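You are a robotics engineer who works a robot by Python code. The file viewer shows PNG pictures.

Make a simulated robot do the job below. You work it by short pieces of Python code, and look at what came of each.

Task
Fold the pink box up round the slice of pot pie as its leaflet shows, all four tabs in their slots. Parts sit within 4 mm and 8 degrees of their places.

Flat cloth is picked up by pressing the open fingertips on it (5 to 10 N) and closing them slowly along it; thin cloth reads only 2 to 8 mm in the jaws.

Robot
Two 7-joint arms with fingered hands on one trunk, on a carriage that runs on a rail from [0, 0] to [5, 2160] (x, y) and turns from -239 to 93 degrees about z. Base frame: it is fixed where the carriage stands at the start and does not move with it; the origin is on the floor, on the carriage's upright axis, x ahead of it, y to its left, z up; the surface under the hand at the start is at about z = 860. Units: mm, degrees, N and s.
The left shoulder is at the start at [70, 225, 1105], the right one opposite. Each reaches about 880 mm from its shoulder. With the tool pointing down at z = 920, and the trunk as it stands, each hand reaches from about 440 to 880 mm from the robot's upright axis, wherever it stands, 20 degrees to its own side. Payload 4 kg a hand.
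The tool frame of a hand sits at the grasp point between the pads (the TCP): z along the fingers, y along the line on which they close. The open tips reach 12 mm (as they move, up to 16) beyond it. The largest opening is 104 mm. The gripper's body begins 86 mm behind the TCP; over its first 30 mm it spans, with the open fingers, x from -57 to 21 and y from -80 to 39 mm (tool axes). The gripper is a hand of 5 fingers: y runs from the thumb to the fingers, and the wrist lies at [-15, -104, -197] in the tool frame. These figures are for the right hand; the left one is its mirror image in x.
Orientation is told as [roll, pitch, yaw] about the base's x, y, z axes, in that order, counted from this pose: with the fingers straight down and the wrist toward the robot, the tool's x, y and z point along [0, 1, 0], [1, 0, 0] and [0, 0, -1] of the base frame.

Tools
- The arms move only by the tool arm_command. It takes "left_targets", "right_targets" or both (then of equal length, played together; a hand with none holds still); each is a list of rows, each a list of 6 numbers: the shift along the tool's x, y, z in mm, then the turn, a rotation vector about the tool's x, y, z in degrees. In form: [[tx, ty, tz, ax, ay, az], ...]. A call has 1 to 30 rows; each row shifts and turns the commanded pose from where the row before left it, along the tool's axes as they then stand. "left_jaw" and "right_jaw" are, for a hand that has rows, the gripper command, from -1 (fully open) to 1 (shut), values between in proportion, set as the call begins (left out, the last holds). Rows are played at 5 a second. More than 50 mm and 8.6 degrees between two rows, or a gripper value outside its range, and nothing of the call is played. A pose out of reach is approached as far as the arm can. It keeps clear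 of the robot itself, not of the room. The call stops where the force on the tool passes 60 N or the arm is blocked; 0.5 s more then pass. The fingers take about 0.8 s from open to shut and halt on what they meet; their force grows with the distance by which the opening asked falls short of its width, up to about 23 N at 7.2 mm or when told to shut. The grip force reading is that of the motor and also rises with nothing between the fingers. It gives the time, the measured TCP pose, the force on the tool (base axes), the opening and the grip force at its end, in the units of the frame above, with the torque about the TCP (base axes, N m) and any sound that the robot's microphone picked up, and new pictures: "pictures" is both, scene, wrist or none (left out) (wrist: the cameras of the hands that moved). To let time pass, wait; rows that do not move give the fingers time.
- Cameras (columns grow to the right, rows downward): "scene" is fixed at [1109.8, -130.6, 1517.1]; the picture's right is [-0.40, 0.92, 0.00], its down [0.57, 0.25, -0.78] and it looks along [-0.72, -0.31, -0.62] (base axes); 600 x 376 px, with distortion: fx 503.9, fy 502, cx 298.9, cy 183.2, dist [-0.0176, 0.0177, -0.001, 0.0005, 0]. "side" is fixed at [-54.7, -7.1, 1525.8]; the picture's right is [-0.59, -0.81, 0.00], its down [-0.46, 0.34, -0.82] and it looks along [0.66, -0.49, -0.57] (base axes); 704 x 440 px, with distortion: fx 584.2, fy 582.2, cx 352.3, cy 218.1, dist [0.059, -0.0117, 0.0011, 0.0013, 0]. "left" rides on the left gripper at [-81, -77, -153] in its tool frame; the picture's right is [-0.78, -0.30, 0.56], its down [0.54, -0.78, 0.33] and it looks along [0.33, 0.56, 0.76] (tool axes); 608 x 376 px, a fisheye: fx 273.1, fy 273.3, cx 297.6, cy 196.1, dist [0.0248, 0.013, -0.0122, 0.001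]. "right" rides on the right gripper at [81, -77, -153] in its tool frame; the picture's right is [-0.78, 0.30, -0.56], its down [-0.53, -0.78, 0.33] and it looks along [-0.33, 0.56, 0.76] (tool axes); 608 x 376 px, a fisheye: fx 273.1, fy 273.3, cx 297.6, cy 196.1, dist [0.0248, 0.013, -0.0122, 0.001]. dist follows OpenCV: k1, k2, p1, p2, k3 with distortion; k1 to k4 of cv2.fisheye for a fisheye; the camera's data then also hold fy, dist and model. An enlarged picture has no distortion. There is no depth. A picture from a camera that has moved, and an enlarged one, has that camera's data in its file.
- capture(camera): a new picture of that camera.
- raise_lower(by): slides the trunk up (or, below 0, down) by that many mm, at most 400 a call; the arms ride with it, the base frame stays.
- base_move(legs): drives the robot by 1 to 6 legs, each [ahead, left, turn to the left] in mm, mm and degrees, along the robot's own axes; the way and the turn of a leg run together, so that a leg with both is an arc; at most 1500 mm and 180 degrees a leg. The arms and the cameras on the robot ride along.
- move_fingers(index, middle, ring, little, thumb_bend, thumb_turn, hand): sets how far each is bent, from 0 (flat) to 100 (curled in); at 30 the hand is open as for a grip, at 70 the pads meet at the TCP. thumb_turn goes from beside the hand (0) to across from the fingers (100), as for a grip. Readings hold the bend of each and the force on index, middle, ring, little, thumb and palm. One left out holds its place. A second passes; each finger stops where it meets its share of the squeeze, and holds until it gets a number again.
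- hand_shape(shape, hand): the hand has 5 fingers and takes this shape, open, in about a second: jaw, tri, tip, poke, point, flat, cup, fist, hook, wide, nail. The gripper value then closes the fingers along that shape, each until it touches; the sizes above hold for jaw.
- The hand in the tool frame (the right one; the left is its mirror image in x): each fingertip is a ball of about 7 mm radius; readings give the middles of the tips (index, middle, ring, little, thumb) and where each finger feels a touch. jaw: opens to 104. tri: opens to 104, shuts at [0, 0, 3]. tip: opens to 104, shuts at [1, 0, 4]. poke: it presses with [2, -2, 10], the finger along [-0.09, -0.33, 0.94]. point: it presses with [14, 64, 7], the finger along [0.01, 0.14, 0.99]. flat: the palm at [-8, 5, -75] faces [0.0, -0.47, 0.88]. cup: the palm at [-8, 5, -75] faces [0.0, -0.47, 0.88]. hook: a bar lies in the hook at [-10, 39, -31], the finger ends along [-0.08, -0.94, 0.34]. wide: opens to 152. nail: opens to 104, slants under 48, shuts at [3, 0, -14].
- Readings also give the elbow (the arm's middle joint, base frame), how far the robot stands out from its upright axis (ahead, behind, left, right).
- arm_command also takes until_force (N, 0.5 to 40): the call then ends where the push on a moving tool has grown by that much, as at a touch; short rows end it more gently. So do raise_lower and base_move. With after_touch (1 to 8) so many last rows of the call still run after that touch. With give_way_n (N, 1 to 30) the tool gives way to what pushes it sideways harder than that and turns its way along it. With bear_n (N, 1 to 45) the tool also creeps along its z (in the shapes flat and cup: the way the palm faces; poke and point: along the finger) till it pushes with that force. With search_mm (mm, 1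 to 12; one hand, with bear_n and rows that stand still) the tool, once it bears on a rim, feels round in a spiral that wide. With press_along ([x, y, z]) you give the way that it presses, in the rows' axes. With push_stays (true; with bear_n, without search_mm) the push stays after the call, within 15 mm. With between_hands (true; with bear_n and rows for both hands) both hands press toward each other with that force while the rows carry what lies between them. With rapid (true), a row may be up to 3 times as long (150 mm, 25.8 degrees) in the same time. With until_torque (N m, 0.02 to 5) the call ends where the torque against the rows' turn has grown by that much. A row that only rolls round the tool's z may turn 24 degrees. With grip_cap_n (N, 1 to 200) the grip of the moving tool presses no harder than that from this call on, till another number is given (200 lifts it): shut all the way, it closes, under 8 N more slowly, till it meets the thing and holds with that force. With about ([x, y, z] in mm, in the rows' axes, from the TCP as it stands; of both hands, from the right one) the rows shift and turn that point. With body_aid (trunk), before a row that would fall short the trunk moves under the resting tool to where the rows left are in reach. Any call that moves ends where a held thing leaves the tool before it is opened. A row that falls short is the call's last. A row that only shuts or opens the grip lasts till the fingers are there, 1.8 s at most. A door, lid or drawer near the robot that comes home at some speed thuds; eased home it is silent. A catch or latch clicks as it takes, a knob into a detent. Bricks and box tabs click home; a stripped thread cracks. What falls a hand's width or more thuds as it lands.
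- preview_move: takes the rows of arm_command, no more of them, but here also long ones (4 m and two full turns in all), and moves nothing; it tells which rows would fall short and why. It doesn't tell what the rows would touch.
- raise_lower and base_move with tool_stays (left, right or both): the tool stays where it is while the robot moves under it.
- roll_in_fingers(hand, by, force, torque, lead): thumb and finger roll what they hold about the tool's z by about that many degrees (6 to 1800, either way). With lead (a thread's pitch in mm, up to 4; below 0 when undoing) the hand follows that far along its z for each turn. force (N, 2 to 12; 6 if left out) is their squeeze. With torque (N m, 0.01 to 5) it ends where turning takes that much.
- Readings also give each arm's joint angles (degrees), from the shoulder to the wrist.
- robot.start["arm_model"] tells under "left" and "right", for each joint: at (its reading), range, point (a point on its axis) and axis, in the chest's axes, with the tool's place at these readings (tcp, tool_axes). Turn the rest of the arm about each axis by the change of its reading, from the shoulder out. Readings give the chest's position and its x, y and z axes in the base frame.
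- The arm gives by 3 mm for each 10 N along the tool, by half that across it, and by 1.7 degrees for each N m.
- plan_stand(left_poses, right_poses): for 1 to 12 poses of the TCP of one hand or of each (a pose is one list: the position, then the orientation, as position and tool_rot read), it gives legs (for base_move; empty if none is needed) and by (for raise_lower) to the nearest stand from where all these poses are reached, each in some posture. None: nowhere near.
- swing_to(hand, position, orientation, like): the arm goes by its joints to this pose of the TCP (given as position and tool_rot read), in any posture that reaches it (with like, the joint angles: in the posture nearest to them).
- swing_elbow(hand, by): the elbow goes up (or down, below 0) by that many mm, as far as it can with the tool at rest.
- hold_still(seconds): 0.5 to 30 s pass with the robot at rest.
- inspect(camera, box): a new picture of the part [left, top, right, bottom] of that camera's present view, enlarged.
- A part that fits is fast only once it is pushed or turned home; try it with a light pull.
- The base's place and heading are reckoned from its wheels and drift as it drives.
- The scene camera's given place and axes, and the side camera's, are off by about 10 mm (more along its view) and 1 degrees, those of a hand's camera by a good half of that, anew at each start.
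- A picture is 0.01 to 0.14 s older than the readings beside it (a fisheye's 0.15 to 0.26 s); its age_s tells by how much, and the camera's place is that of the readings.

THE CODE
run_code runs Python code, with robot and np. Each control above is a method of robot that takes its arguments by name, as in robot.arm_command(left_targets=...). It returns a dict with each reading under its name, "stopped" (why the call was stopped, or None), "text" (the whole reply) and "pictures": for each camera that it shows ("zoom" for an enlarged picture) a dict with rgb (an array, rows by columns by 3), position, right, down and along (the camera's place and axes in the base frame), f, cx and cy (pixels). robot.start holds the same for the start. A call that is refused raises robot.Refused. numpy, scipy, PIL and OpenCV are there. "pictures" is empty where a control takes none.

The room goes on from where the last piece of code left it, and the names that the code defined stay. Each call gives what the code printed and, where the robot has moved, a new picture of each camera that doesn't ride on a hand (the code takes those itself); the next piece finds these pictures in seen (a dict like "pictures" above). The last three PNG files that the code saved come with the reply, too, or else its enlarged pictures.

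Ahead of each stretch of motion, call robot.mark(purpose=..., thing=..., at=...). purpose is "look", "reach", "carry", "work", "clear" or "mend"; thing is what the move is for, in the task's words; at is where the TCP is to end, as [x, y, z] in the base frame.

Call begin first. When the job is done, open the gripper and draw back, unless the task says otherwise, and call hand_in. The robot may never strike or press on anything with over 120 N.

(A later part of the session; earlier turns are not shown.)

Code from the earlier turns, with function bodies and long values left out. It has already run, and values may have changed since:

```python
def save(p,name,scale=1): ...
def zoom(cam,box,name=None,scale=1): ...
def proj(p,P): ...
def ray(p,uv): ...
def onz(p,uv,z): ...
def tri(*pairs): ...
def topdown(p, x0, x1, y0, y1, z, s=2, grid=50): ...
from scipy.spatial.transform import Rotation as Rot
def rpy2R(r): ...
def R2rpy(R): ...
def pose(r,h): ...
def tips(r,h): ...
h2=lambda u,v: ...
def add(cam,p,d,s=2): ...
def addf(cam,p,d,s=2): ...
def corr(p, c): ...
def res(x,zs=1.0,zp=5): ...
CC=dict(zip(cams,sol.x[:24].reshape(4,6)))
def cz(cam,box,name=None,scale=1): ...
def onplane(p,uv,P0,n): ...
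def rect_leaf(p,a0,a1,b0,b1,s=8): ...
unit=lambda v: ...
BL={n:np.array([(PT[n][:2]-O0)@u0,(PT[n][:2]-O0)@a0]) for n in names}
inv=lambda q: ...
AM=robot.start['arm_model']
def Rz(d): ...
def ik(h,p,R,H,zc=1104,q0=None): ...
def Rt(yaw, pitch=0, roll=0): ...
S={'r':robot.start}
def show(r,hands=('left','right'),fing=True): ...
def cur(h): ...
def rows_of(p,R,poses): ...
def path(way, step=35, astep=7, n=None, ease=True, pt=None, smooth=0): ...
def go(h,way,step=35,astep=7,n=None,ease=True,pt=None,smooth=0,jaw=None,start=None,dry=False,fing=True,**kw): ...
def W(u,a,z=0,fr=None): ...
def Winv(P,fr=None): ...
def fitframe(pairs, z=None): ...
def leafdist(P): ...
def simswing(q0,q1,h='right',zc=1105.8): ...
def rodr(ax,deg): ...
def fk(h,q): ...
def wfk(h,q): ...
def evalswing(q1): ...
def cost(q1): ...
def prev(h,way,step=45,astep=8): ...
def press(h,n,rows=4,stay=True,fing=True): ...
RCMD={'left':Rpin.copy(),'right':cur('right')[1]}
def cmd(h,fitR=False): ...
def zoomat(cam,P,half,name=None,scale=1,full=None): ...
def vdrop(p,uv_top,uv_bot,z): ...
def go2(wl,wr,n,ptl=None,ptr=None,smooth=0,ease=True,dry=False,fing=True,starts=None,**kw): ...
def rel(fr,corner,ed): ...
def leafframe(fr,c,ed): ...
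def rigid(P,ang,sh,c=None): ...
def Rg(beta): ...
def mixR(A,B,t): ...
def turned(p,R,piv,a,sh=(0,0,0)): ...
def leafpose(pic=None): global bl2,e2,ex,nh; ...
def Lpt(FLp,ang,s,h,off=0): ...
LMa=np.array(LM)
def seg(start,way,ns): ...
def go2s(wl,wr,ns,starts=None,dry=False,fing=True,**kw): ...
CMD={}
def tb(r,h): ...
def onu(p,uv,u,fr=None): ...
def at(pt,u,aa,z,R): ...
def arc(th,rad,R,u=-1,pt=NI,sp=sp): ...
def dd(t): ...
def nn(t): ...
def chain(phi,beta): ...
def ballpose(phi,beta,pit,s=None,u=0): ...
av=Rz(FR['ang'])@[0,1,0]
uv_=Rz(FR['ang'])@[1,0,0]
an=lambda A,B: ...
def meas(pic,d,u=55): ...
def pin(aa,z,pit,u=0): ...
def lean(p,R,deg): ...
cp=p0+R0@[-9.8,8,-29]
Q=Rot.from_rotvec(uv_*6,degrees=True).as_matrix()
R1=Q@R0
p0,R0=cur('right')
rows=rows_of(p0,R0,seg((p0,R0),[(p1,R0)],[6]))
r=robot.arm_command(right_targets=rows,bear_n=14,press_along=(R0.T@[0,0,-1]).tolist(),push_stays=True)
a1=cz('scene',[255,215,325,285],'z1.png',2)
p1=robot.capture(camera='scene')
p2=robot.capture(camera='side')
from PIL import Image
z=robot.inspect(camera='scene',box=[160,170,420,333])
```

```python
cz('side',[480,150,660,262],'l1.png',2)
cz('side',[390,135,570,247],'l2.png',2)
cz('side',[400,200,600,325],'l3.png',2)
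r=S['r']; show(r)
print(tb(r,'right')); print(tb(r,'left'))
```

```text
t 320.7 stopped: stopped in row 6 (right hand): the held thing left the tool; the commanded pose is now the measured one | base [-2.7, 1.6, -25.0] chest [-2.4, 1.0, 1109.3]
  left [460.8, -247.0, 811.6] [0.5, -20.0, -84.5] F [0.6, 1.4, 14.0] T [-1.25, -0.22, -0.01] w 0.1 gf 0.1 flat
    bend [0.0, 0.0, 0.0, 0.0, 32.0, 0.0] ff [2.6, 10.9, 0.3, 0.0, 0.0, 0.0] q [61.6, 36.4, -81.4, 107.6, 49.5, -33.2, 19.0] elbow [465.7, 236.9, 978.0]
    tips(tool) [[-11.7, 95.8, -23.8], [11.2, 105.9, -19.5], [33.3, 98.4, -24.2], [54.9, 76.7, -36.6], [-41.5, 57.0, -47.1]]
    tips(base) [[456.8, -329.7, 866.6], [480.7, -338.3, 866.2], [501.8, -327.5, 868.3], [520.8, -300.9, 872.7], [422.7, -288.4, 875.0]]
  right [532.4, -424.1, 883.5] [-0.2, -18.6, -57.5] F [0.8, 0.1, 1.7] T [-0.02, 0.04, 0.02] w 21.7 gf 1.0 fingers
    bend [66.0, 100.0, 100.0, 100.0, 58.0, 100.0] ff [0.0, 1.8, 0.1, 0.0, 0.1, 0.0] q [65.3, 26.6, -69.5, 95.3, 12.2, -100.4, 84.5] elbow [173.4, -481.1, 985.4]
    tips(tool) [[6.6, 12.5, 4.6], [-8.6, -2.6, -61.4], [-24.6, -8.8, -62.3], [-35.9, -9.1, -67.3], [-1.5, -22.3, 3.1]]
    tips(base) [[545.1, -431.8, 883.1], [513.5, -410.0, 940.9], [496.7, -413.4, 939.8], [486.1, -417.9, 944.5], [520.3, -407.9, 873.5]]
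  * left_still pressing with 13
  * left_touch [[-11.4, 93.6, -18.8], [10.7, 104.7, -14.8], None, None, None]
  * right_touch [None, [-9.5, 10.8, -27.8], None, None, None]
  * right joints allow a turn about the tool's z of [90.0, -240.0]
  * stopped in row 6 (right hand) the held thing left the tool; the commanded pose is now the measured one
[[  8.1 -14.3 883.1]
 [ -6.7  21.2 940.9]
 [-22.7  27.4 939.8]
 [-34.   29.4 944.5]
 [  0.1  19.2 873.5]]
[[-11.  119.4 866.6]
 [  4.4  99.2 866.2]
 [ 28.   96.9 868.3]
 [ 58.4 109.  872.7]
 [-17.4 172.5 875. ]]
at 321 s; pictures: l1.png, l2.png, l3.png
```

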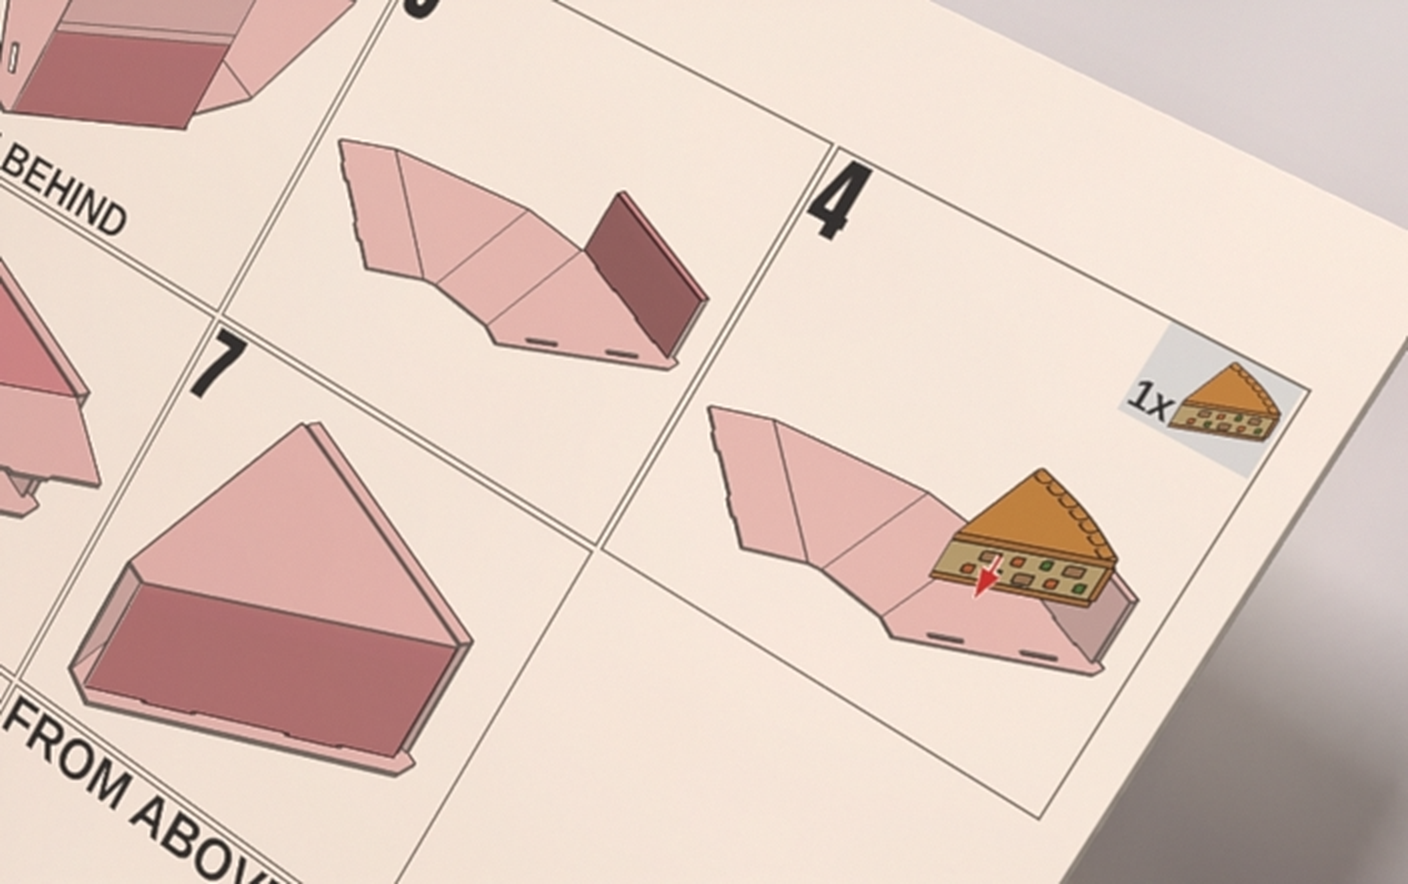

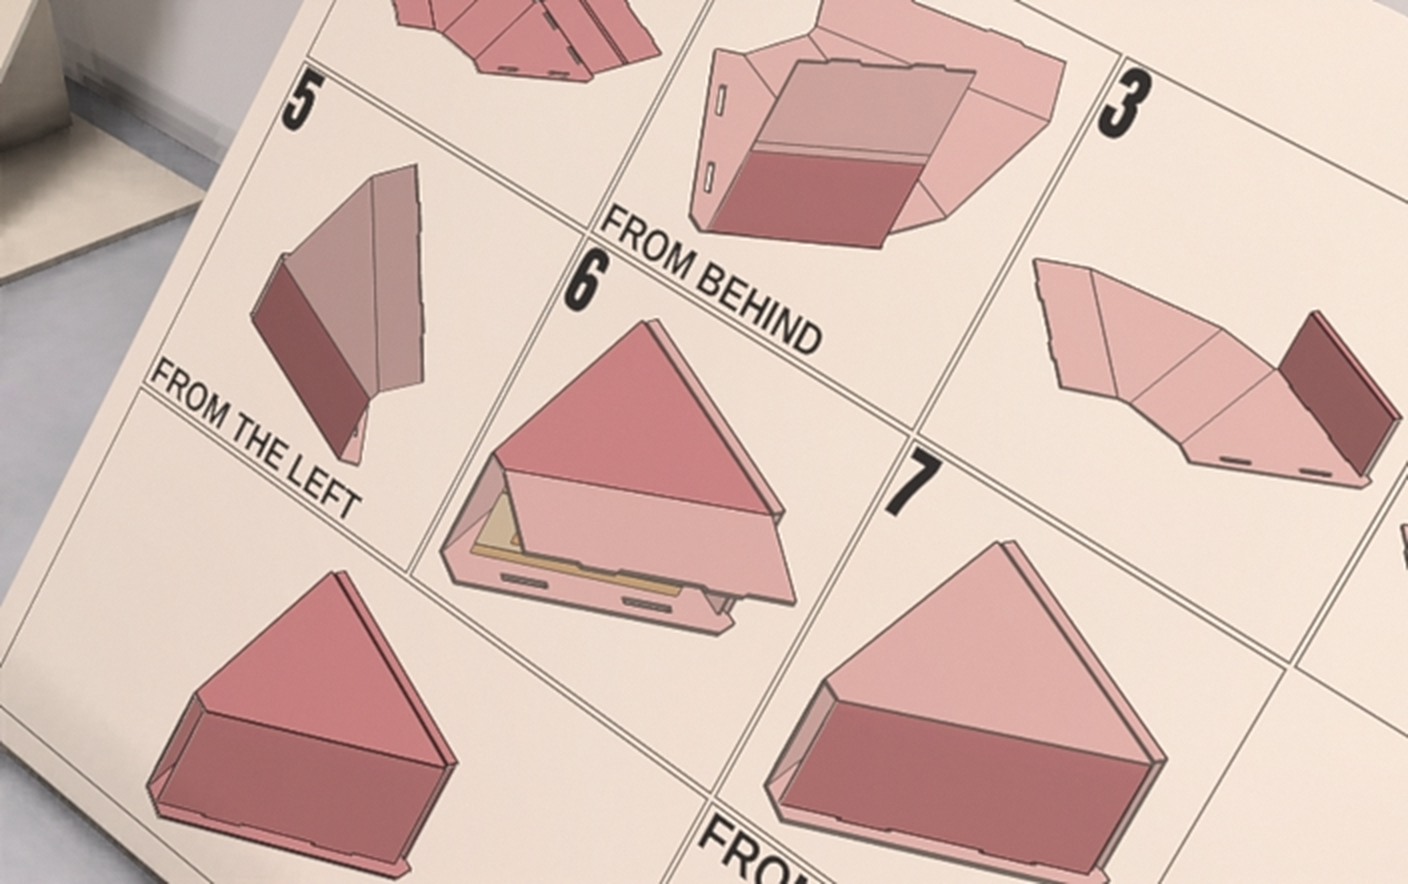

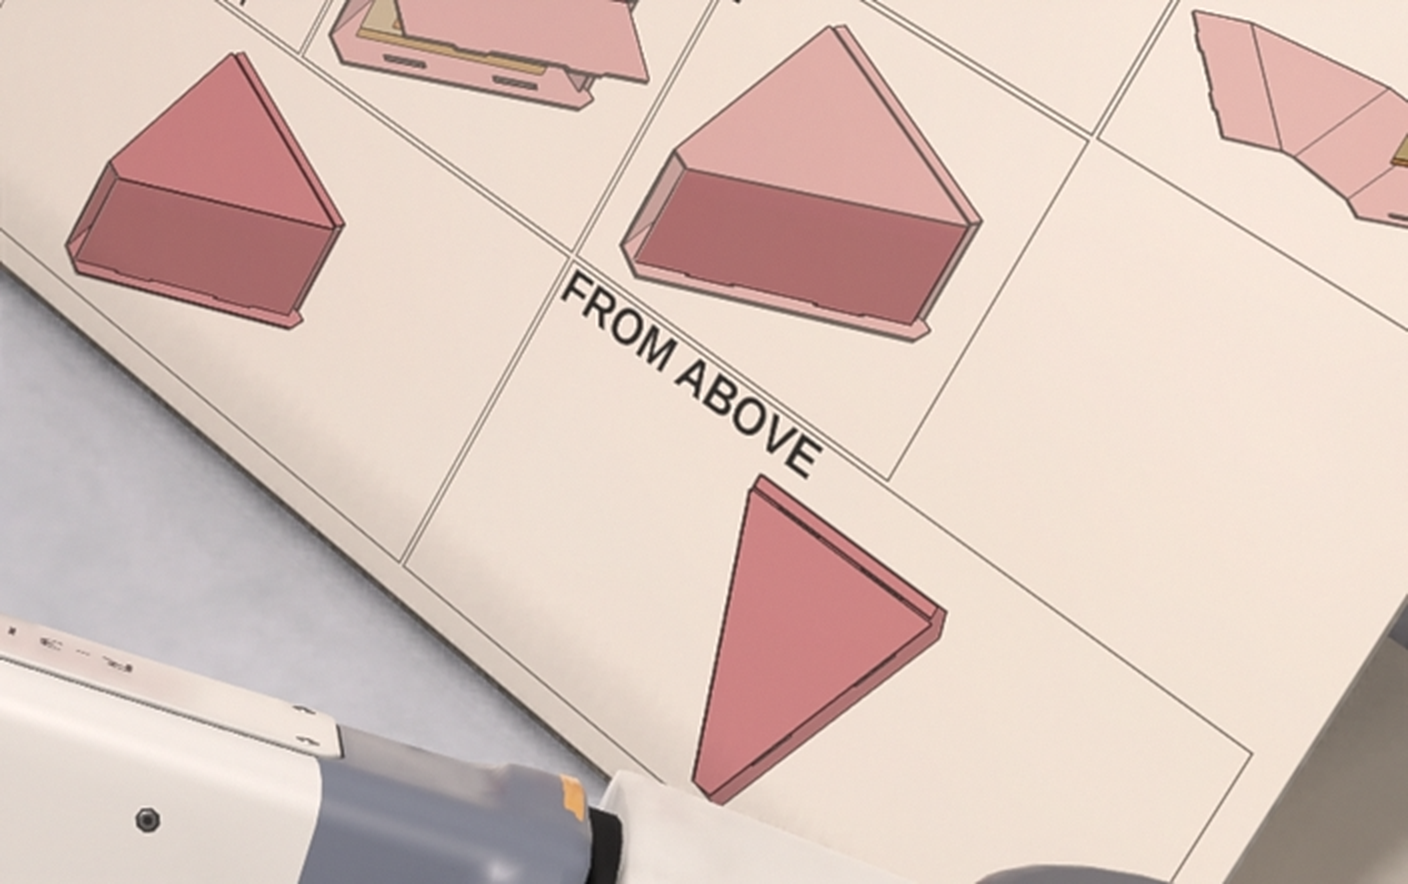

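```python
p,R=cur('right')
robot.mark(purpose='clear',thing='back wall of the pink box',at=(p+[0,0,62]).round().tolist())
r=go2s(None,[(p+[0,0,4],R),(p+[0,0,14],R),(p+[0,0,48],R),(p+[0,0,62],R)],[1,1,1,1])
print(tb(r,'right'))
w1=cz('scene',[255,215,325,285],'a.png',2)
w2=cz('scene',[230,150,420,269],'b.png',2)
w3=zoomat('left',W(0,5,880),45,'c.png',2)
```

```text
t 322.8 stopped: None | base [-2.7, 1.5, -25.0] chest [-2.0, 1.2, 1111.1]
  right [532.7, -423.6, 942.0] [0.0, -18.5, -57.5] F [0.3, 0.1, 0.3] T [0.03, -0.02, 0.01] w 21.7 gf 0.2 fingers
    bend [66.0, 100.0, 100.0, 100.0, 58.0, 100.0] ff [0.0, 0.0, 0.0, 0.0, 0.0, 0.0] q [70.5, 26.0, -66.4, 96.4, 15.9, -104.7, 80.5] elbow [189.2, -482.3, 1013.5]
    tips(tool) [[6.6, 12.5, 4.6], [-8.6, -2.6, -61.4], [-24.6, -8.8, -62.3], [-35.9, -9.1, -67.3], [-1.5, -22.3, 3.1]]
    tips(base) [[545.4, -431.3, 941.6], [513.7, -409.7, 999.4], [496.8, -413.1, 998.3], [486.3, -417.6, 1002.9], [520.6, -407.4, 932.0]]
  * left_still pressing with 13
  * left_touch [[-12.8, 93.8, -19.9], [9.5, 104.9, -15.7], None, None, None]
  * right joints allow a turn about the tool's z of [90.0, -230.0]
[[   8.6  -14.   941.6]
 [  -6.4   21.3  999.4]
 [ -22.4   27.6  998.3]
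 [ -33.7   29.5 1002.9]
 [   0.7   19.5  932. ]]
at 323 s; pictures: scene, side, a.png, b.png, c.png
```

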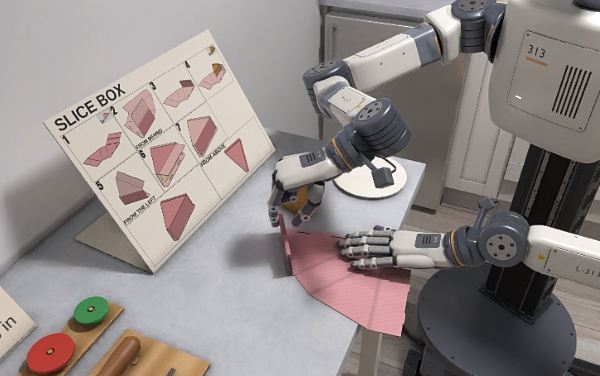

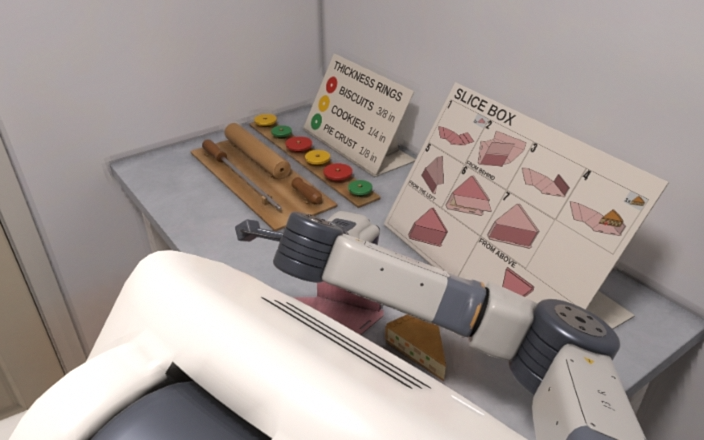

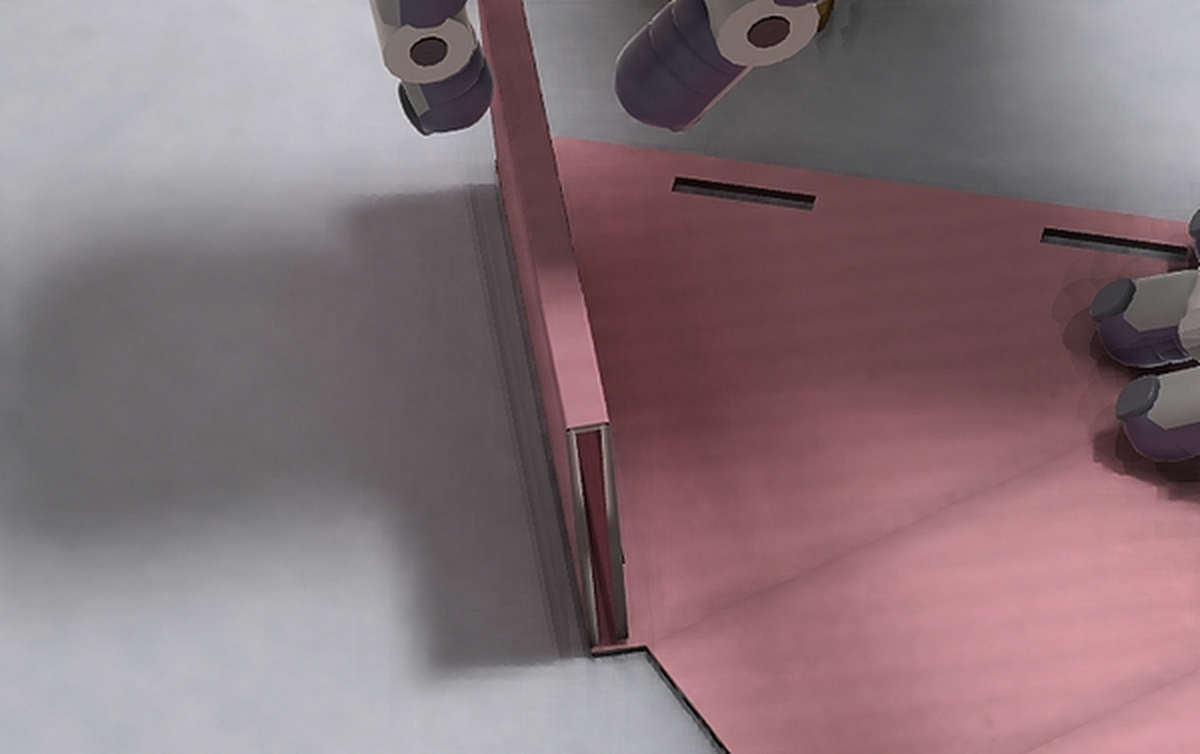

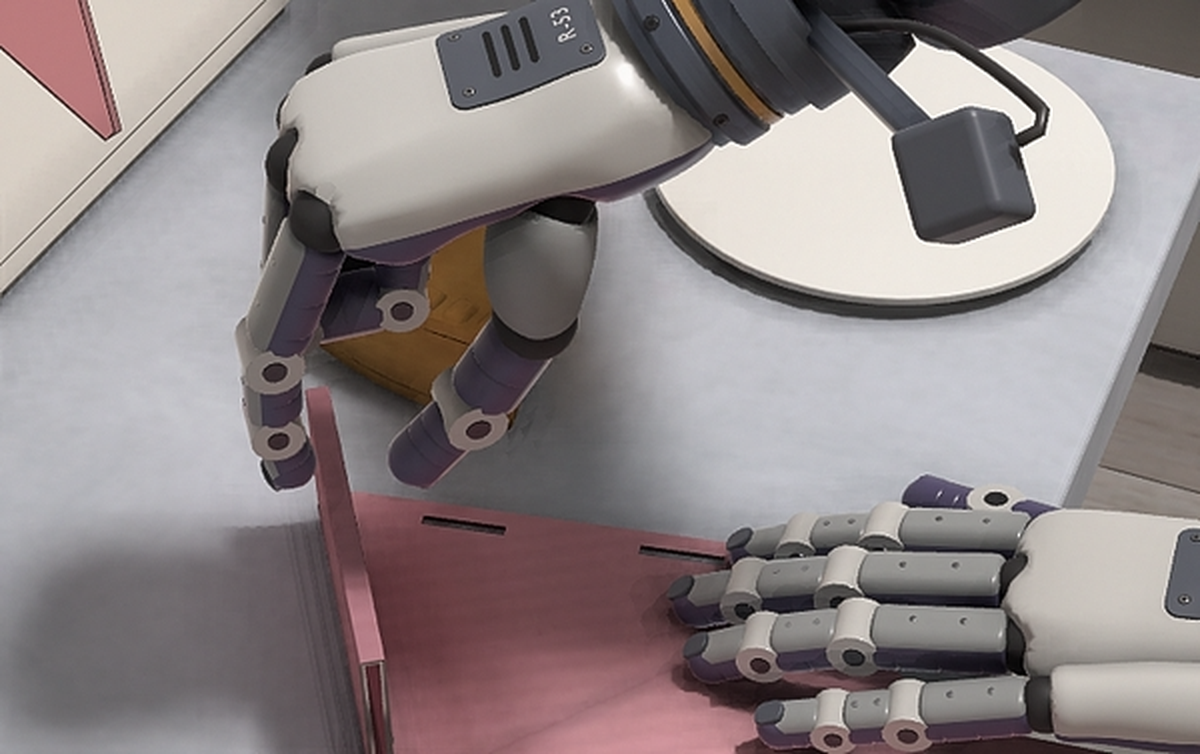

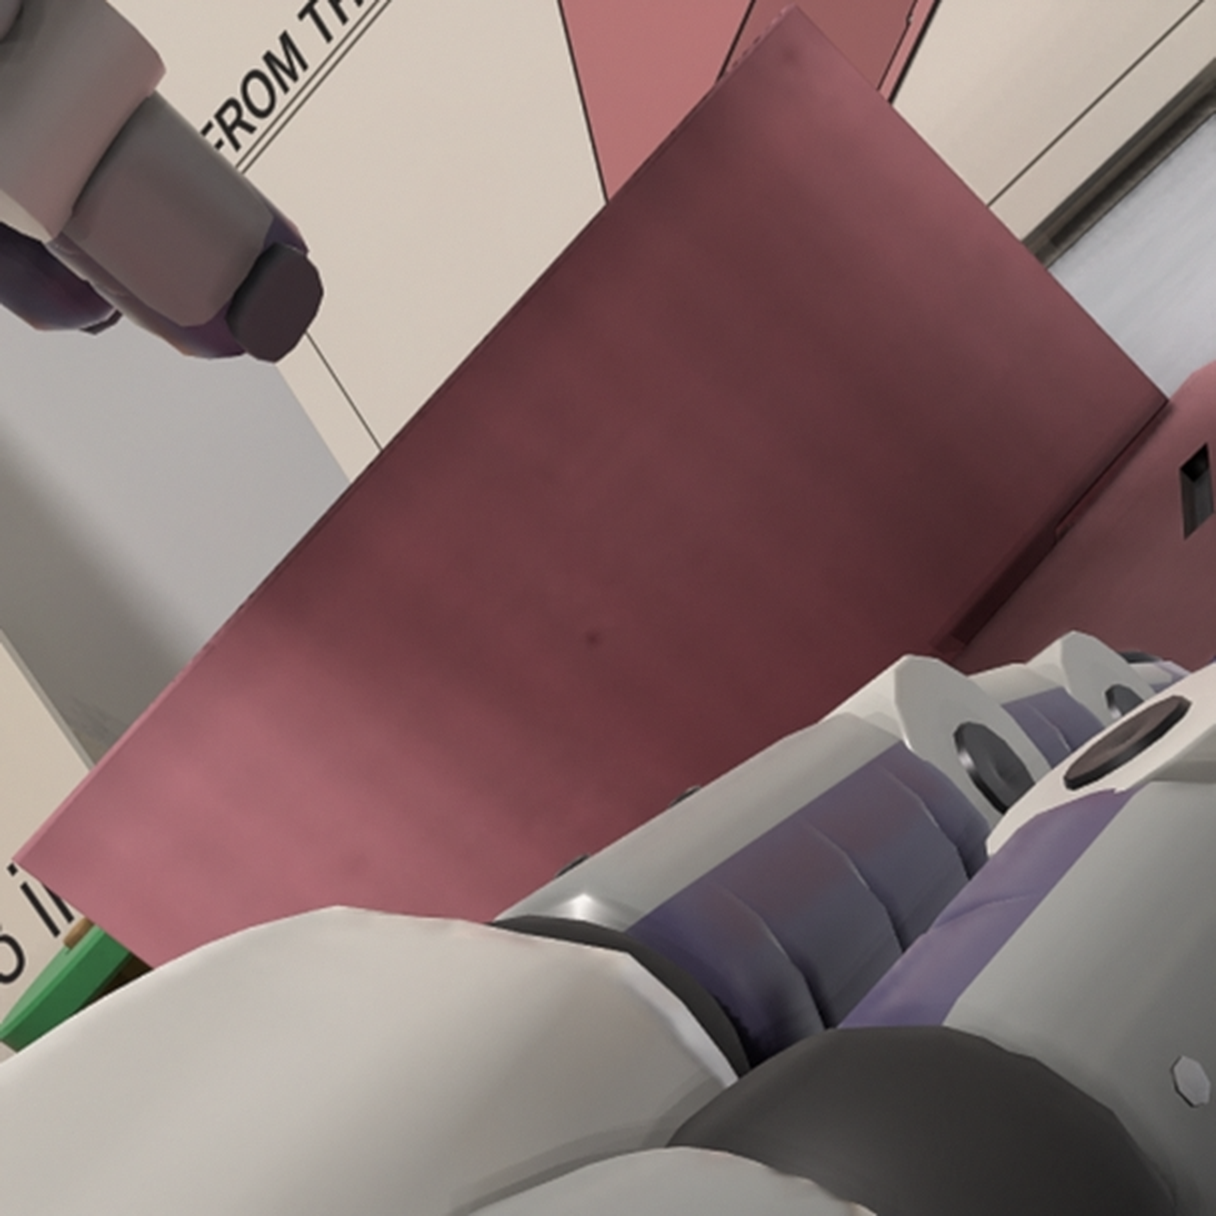

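```python
meas(w1,{'ob':(596,648),'ot':(569,430),'it':(607,425),'ib':(624,637)})
print('S3',Winv(onz(w1,h2(744.5,193),863)),'S4',Winv(onz(w1,h2(1115,243),863)),'B2',Winv(onz(w1,h2(646,646),863)),'B1',Winv(onz(w1,h2(592,651),863)))
print('slot corners',[Winv(onz(w1,h2(*v),863))[:2].round(1).tolist() for v in [(672,190),(676,177),(816,197),(813,209)]])
s1=cz('side',[285,265,465,385],'a.png',2)
s2=cz('scene',[260,200,420,345],'b.png',2)
```

```text
{'ob': [0.0, 862.1], 'ot': [-2.9, 912.1], 'it': [3.0, 912.2], 'ib': [4.6, 863.8]}
[np.float64(86.6), np.float64(179.3), np.float64(268.1)]
S3 [-42.57  39.98 863.  ] S4 [-19.68 100.6  863.  ] B2 [ 56.7    7.82 863.  ] B1 [ 56.3   -0.77 863.  ]
slot corners [[-45.4, 27.7], [-48.5, 28.9], [-39.5, 52.0], [-36.6, 51.0]]
at 323 s; pictures: a.png, b.png
```

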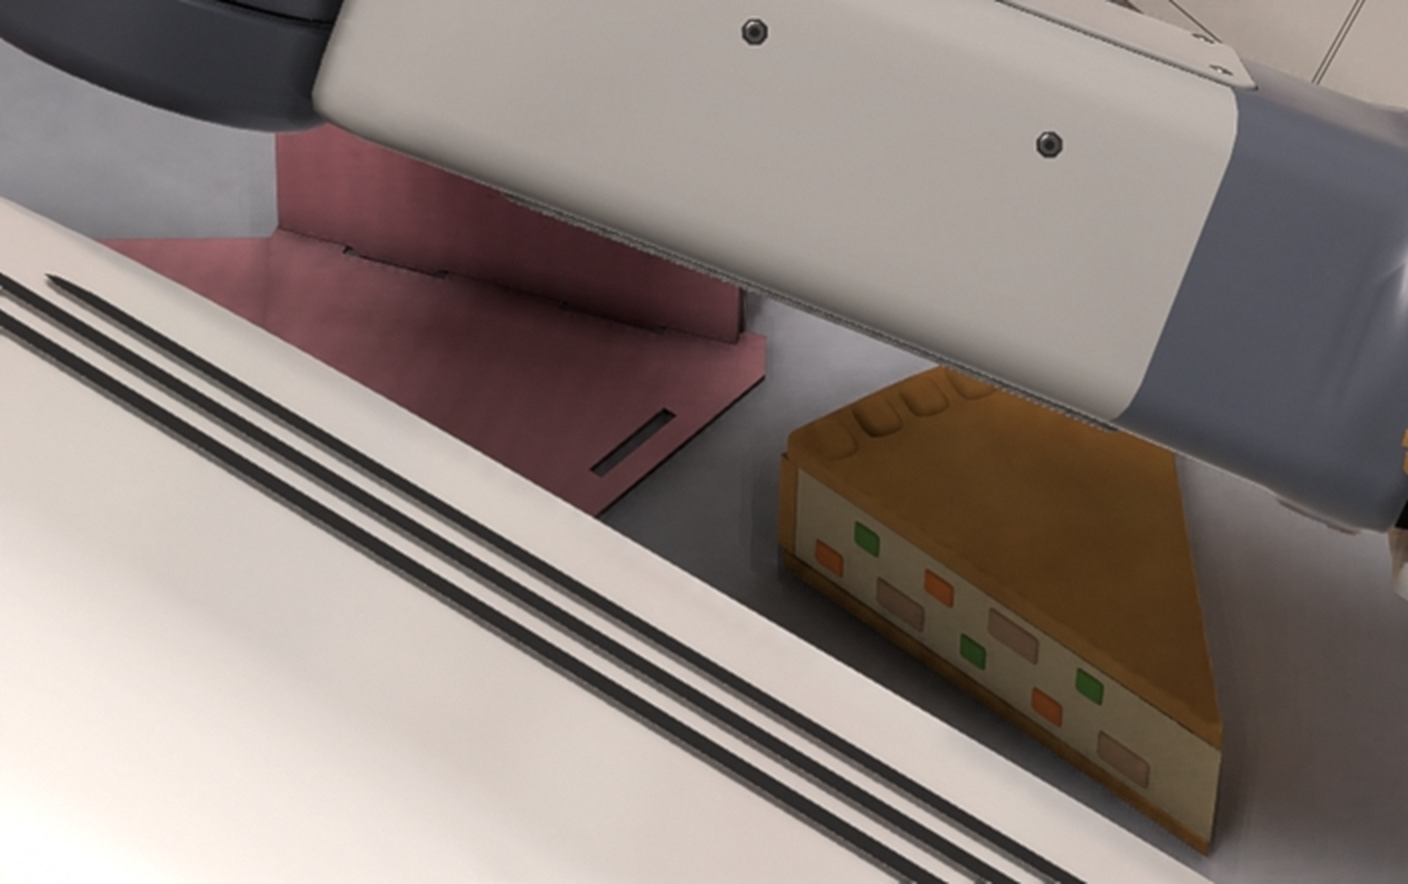

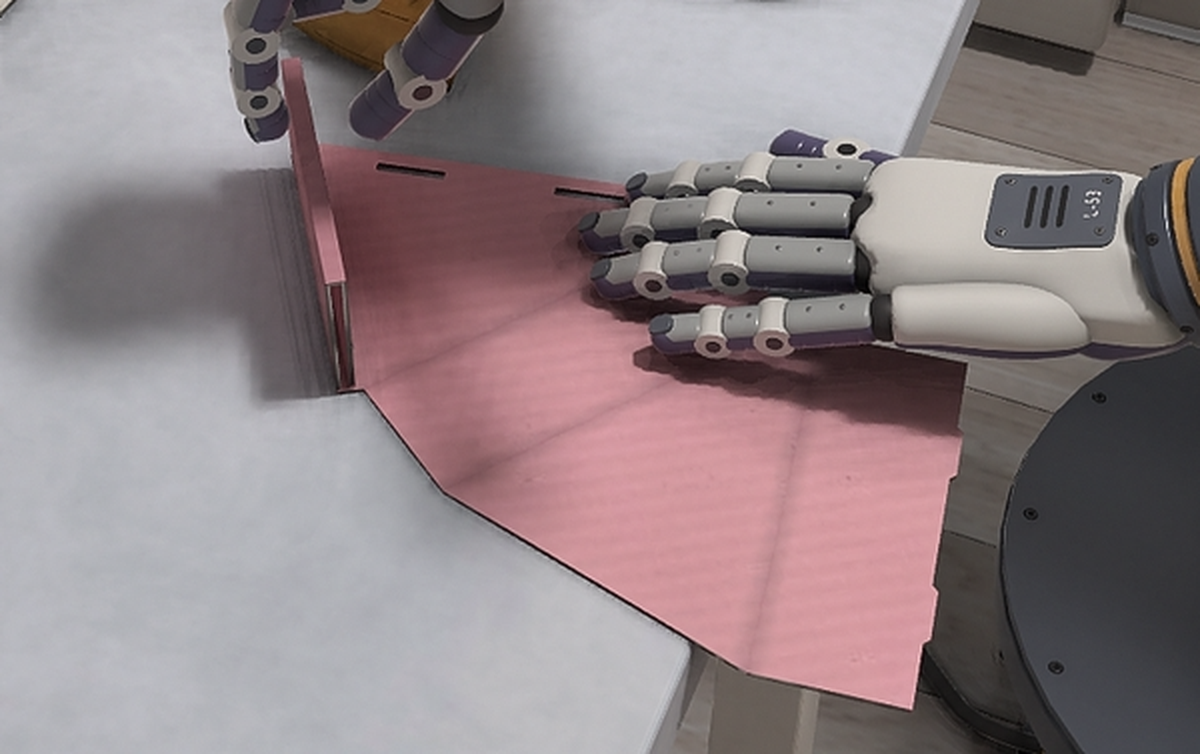

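```python
pr={'S3':onz(w1,h2(744.5,193),863),'S4':onz(w1,h2(1115,243),863),'B2':onz(w1,h2(646,646),863),'W1':onz(s2,h2(444,490),863),'L1':onz(s2,h2(748,670),863),'F1':onz(s2,h2(913,707),863),'F2':onz(s2,h2(966,363),863)}
FR2=fitframe(pr)
print('side S3',onz(s1,h2(633,442),863),pr['S3'],'B4',onz(s1,h2(766,374),863),W(*BL['B4'],863,FR2))
print('tip',onz(s1,h2(1207,853),861),onz(s1,h2(1221,728),896),'c1',onz(s1,h2(779,563),861),onz(s1,h2(790,437),896.5))
print(AM['right']['range'],AM['left']['range'])
print(CC)
```

```text
frame [ 531.45 -424.81] 33.28 res [0.3 0.2 0.5 0.2 0.5 0.3 0.5]
side S3 [ 472.67 -413.36  863.  ] [ 473.16 -413.56  863.  ] B4 [ 471.33 -449.08  863.  ] [ 472.38 -450.25  863.  ]
tip [ 319.11 -435.3   861.  ] [ 319.56 -435.73  896.  ] c1 [ 428.02 -417.33  861.  ] [ 427.96 -419.29  896.5 ]
[[-66.0, 170.0], [-23.0, 147.0], [-147.0, 147.0], [2.0, 144.0], [-164.0, 164.0], [-115.0, 115.0], [-172.0, 172.0]] [[-66.0, 170.0], [-23.0, 147.0], [-147.0, 147.0], [2.0, 144.0], [-164.0, 164.0], [-115.0, 115.0], [-172.0, 172.0]]
{'scene': array([ 0.34, -0.79,  0.31, -2.42, -7.99, 16.86]), 'side': array([ 0.12, -0.17,  0.77, -1.29, -4.92, -2.03]), 'right': array([-0.24,  0.01, -0.37, -0.9 ,  0.35,  8.5 ]), 'left': array([-0.33, -0.2 , -0.38,  3.64, -1.62,  9.34])}
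at 323 s; pictures: none, as the robot has not moved
```

```python
FR=FR2; uv_=Rz(FR['ang'])@[1,0,0]; av=Rz(FR['ang'])@[0,1,0]; yaw=FR['ang']-90
print('table edge',onz(s2,h2(690,645),860),onz(s2,h2(905,150),860))
ez=np.array([0,0,1.])
def wingfr():
    b2=W(*BL['B2'],862.1); sh=unit(W(*BL['B6'],862.1)-b2); nh_=np.cross(sh,ez); return b2,sh,nh_
def lidpt(t1,t2,s,d,t=0):
    b2,sh,nn=wingfr(); e=lambda f:np.cos(np.radians(f))*nn+np.sin(np.radians(f))*ez
    return b2+s*sh+50*e(t1)+d*e(t1+t2)+t*e(t1+t2-90)
def sn(P):
    b2,sh,nn=wingfr(); d=np.array(P,float)-b2; return np.array([d@sh,d@nn,d[2]])
print(wingfr())
PT=np.array([319.3,-435.6]); pang=-13.5; pax=np.array([np.cos(np.radians(pang)),np.sin(np.radians(pang))])
G=np.r_[PT+68*pax,885]; RG=Rt(pang+90)
q=S['r']['right_joint angles']; p0,R0=cur('right')
way=[(G+[0,0,65],RG),(G,RG),(G+[0,0,45],RG),(W(0,54,925),Rt(FR['ang'])),(W(0,54,888),Rt(FR['ang'])),(W(-25,-3,922),Rt(25,0,25))]
for p_,R_ in seg((p0,R0),way,[8,1,1,2,1,2]):
    q,e,m,el=ik('right',p_,R_,-25,1110,q0=q); pts=wfk('right',q)[2]
    print(p_.round(),R2rpy(R_).round(),q.round(),round(e,1),round(m),'el',el.round(),'leaf',leafdist(np.array([el,pts[5],(el+pts[5])/2])).round())
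q=S['r']['left_joint angles']
for t1,t2,d,pit in [(0,0,86,-38),(30,8,83,-33),(60,14,79,-28),(90,18,75,-22),(106,20,73,-18),(106,50,68,-12),(90,75,35,-5),(90,90,0,0)]:
    R_=Rt(-100,pit); p_=lidpt(t1,t2,60,d,7.85)-R_@LMa
    q,e,m,el=ik('left',p_,R_,-25,1110,q0=q); print(t1,t2,(p_+R_@LMa).round(),q.round(),round(e,1),round(m),el.round())
```

```text
table edge [ 625.04 -257.14  860.  ] [ 390.17 -253.94  860.  ]
(array([ 573.57, -387.19,  862.1 ]), array([-0.82,  0.58,  0.  ]), array([ 0.58,  0.82, -0.  ]))
[ 514. -427.  943.] [ -3. -17. -40.] [ 90.  38. -91. 105.  35. -85.  85.] 0.0 30 el [ 138. -529. 1108.] leaf [197. 341. 249.]
[ 496. -431.  944.] [ -5. -15. -23.] [ 82.  47. -80. 110.  38. -74.  64.] 0.0 34 el [  92. -549. 1079.] leaf [204. 307. 218.]
[ 477. -434.  945.] [ -6. -12.  -6.] [ 76.  53. -72. 111.  49. -64.  41.] 0.0 33 el [  55. -560. 1064.] leaf [225. 272. 199.]
[ 459. -438.  946.] [-6. -9. 10.] [ 73.  56. -66. 108.  67. -59.  15.] 0.0 36 el [  31. -564. 1058.] leaf [242. 239. 186.]
[ 441. -441.  947.] [-6. -6. 27.] [ 71.  58. -62. 103.  86. -61. -12.] 0.0 41 el [  23. -565. 1056.] leaf [248. 210. 172.]
[ 422. -445.  948.] [-4. -4. 43.] [ 72.  57. -61.  96. 100. -69. -35.] 0.0 46 el [  29. -564. 1058.] leaf [244. 187. 159.]
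[ 404. -448.  949.] [-2. -2. 60.] [ 77.  55. -65.  89. 111. -78. -53.] 0.0 37 el [  43. -564. 1071.] leaf [235. 172. 149.]
[ 385. -451.  950.] [ 0.  0. 77.] [ 84.  53. -74.  83. 120. -88. -70.] 0.0 27 el [  60. -561. 1092.] leaf [227. 166. 146.]
[ 385. -451.  885.] [ 0.  0. 77.] [ 75.  52. -71.  83. 115. -84. -73.] 0.0 31 el [  56. -558. 1057.] leaf [223. 134. 124.]
[ 385. -451.  930.] [ 0.  0. 77.] [ 81.  53. -73.  83. 118. -87. -71.] 0.0 28 el [  58. -561. 1081.] leaf [225. 156. 139.]
[ 444. -416.  928.] [ 0.  0. 55.] [ 77.  47. -67.  86. 105. -75. -45.] 0.0 40 el [  84. -550. 1061.] leaf [205. 197. 156.]
[ 502. -380.  925.] [ 0.  0. 33.] [ 77.  41. -69.  88.  89. -66. -15.] 0.0 49 el [ 120. -534. 1058.] leaf [187. 249. 189.]
[ 502. -380.  888.] [ 0.  0. 33.] [ 72.  40. -67.  88.  86. -64. -16.] 0.0 51 el [ 117. -531. 1035.] leaf [183. 231. 175.]
[ 507. -410.  905.] [13. -0. 29.] [ 73.  38. -63.  74.  97. -71. -21.] 0.0 44 el [ 127. -526. 1036.] leaf [180. 182. 153.]
[ 512. -441.  922.] [25.  0. 25.] [ 74.  35. -59.  58. 105. -79. -24.] 0.0 36 el [ 148. -515. 1041.] leaf [176. 130. 134.]
0 0 [ 603. -242.  854.] [ 52.  38. -66.  67. -35.  48.  86.] 0.0 61 [445. 257. 944.]
30 8 [ 590. -260.  932.] [ 66.  44. -78.  80. -39.  41. 103.] 0.0 64 [ 469.  274. 1011.]
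60 14 [ 556. -308.  979.] [ 84.  41. -93.  88. -41.  32. 118.] 0.0 54 [ 489.  251. 1079.]
90 18 [ 516. -365.  986.] [  99.   31. -110.   90.  -37.   24.  128.] 0.0 37 [ 496.  194. 1152.]
106 20 [ 496. -393.  974.] [ 106.   24. -118.   89.  -32.   21.  130.] 0.0 29 [ 490.  154. 1186.]
106 50 [ 483. -412.  945.] [ 109.   17. -124.   86.  -32.   21.  135.] 0.0 23 [ 480.  116. 1205.]
90 75 [ 506. -378.  929.] [ 104.   22. -115.   85.  -53.   34.  149.] 0.0 23 [ 490.  144. 1180.]
90 90 [ 525. -352.  920.] [  99.   26. -105.   84.  -65.   45.  153.] 0.0 19 [ 496.  163. 1152.]
at 323 s; pictures: none, as the robot has not moved
```

```python
robot.mark(purpose='reach',thing='slice of pot pie',at=G.round().tolist())
r=robot.hand_shape(shape='tri',hand='right'); show(r,('right',))
sl=cmd('left'); sr=cur('right')
def LT(P,yw,pit,roll=0):
    R_=Rt(yw,pit,roll); return (np.array(P,float)-R_@LMa,R_)
wl=[(sl[0]+[0,0,8],sl[1]),(sl[0]+[0,0,36],sl[1]),LT([590,-190,900],-95,-21),LT([612,-163,882],-98,-28),LT([614,-165,850],-100,-38),LT([606,-225,847],-100,-38),LT([604,-238,847],-100,-38)]
ns=[1,2,7,2,3,3,1]
# right: one even swing
N=sum(ns); pts=path([sr,(sr[0]+[-15,-3,20],mixR(sr[1],RG,0.12)),(G+[15,3,72],mixR(sr[1],RG,0.88)),(G+[0,0,55],RG)],step=35,astep=8,n=N,smooth=2)
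rl=rows_of(*sl,seg(sl,wl,ns)); rr=rows_of(*sr,pts)
print(np.abs(np.array(rr)).max(0),max(np.linalg.norm(x[3:]) for x in rr))
print(robot.preview_move(left_targets=rl,right_targets=rr)['text'])
```

```text
t 323.7 stopped: None | base [-2.7, 1.5, -25.0] chest [-2.0, 1.2, 1111.1]
  right [532.6, -423.6, 941.6] [0.0, -18.5, -57.5] F [0.4, 0.5, -0.8] T [0.0, -0.01, -0.03] w 99.3 gf 0.0 tri
    bend [32.0, 36.0, 96.0, 97.0, 33.0, 98.0] ff [0.0, 0.0, 0.0, 0.0, 0.0, 0.0] q [70.4, 26.0, -66.4, 96.4, 15.9, -104.7, 80.5] elbow [183.4, -476.9, 1014.4]
    tips(tool) [[7.8, 55.8, 4.3], [-8.9, 51.5, 4.1], [-25.1, -6.9, -55.3], [-36.2, -8.2, -63.3], [-0.1, -59.3, 2.5]]
    tips(base) [[568.3, -465.2, 955.2], [552.0, -470.7, 954.1], [498.5, -416.8, 991.9], [487.1, -419.6, 999.0], [502.7, -376.9, 920.4]]
  * left_still pressing with 13
  * left_touch [[-11.0, 94.3, -20.1], [10.2, 105.2, -16.1], None, None, None]
  cmd left [ 460.1 -244.1  802.8] [  0.  -15.  -84.1] fit [ -0.8 -17.7 -83.9] minus measured [-0.9  3.1 -8.5]
[6.61 8.85 6.63 0.52 1.23 7.53] 7.650036535860466
every row is in reach
left fingertips at the last pose, as now bent (base frame): [[584.0, -223.0, 842.0], [605.0, -238.0, 845.0], [628.0, -232.0, 844.0], [654.0, -213.0, 839.0], [563.0, -175.0, 834.0]]
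right fingertips at the last pose, as now bent (base frame): [[390.0, -395.0, 938.0], [406.0, -404.0, 938.0], [408.0, -464.0, 998.0], [418.0, -469.0, 1005.0], [371.0, -509.0, 940.0]]
at 324 s; pictures: scene, side
```

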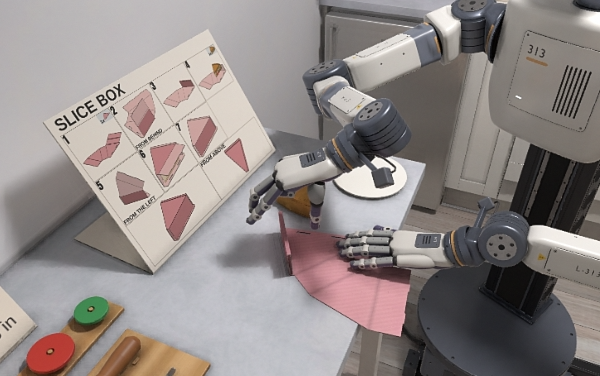

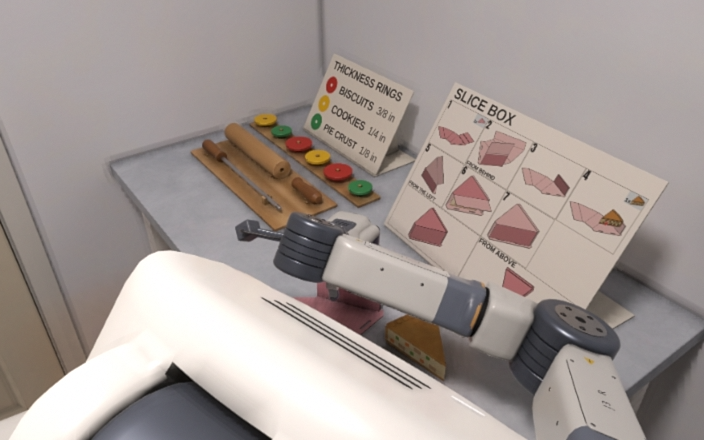

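```python
r=robot.arm_command(left_targets=rl,right_targets=rr,right_jaw=-0.8); show(r)
RCMD['left']=wl[-1][1]; CMD['left']=wl[-1]; RCMD['right']=RG; CMD['right']=(G+[0,0,55],RG)
z1=zoomat('right',np.r_[PT+60*pax,885],70,'a.png',1)
z2=cz('scene',[240,160,440,345],'b.png',2)
z3=cz('side',[285,265,465,385],'c.png',2)
```

```text
t 328.8 stopped: None | base [-2.7, 1.5, -25.0] chest [0.5, -0.0, 1108.7]
  left [606.6, -169.1, 762.0] [0.7, -39.6, -100.2] F [0.4, 1.1, -0.6] T [0.02, 0.01, 0.01] w 0.0 gf 0.1 flat
    bend [1.0, 0.0, 1.0, 0.0, 32.0, 0.0] ff [0.0, 0.1, 0.0, 0.0, 0.1, 0.0] q [47.0, 35.4, -58.3, 64.5, 139.7, -51.0, -94.4] elbow [430.4, 250.4, 923.1]
    tips(tool) [[-11.3, 93.1, -19.7], [11.2, 105.6, -19.5], [33.0, 97.3, -23.6], [54.9, 76.7, -36.6], [-41.5, 57.0, -47.1]]
    tips(base) [[584.7, -225.4, 836.4], [605.2, -238.8, 844.4], [628.2, -233.6, 842.5], [653.9, -213.5, 839.6], [562.7, -175.6, 834.2]]
  right [385.3, -451.4, 942.6] [0.2, -0.4, 76.5] F [-1.1, -0.3, -0.2] T [0.01, 0.01, -0.03] w 92.9 gf 0.0 tri
    bend [34.0, 34.0, 95.0, 96.0, 34.0, 98.0] ff [0.0, 0.1, 0.1, 0.0, 0.0, 0.0] q [71.3, 49.5, -55.4, 83.1, 110.7, -95.1, -66.3] elbow [69.1, -552.8, 1048.0]
    tips(tool) [[8.5, 54.4, 4.4], [-8.5, 53.6, 4.1], [-24.8, -6.5, -55.7], [-36.0, -9.1, -62.2], [-0.1, -55.0, 3.6]]
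    tips(base) [[389.7, -396.5, 938.6], [406.1, -401.2, 938.8], [408.0, -463.9, 998.2], [418.3, -469.1, 1004.6], [372.6, -504.9, 938.6]]
  * left joints allow a turn about the tool's z of [100.0, -80.0]
  * right joints allow a turn about the tool's z of [240.0, -110.0]
at 329 s; pictures: scene, side, a.png, b.png, c.png
```

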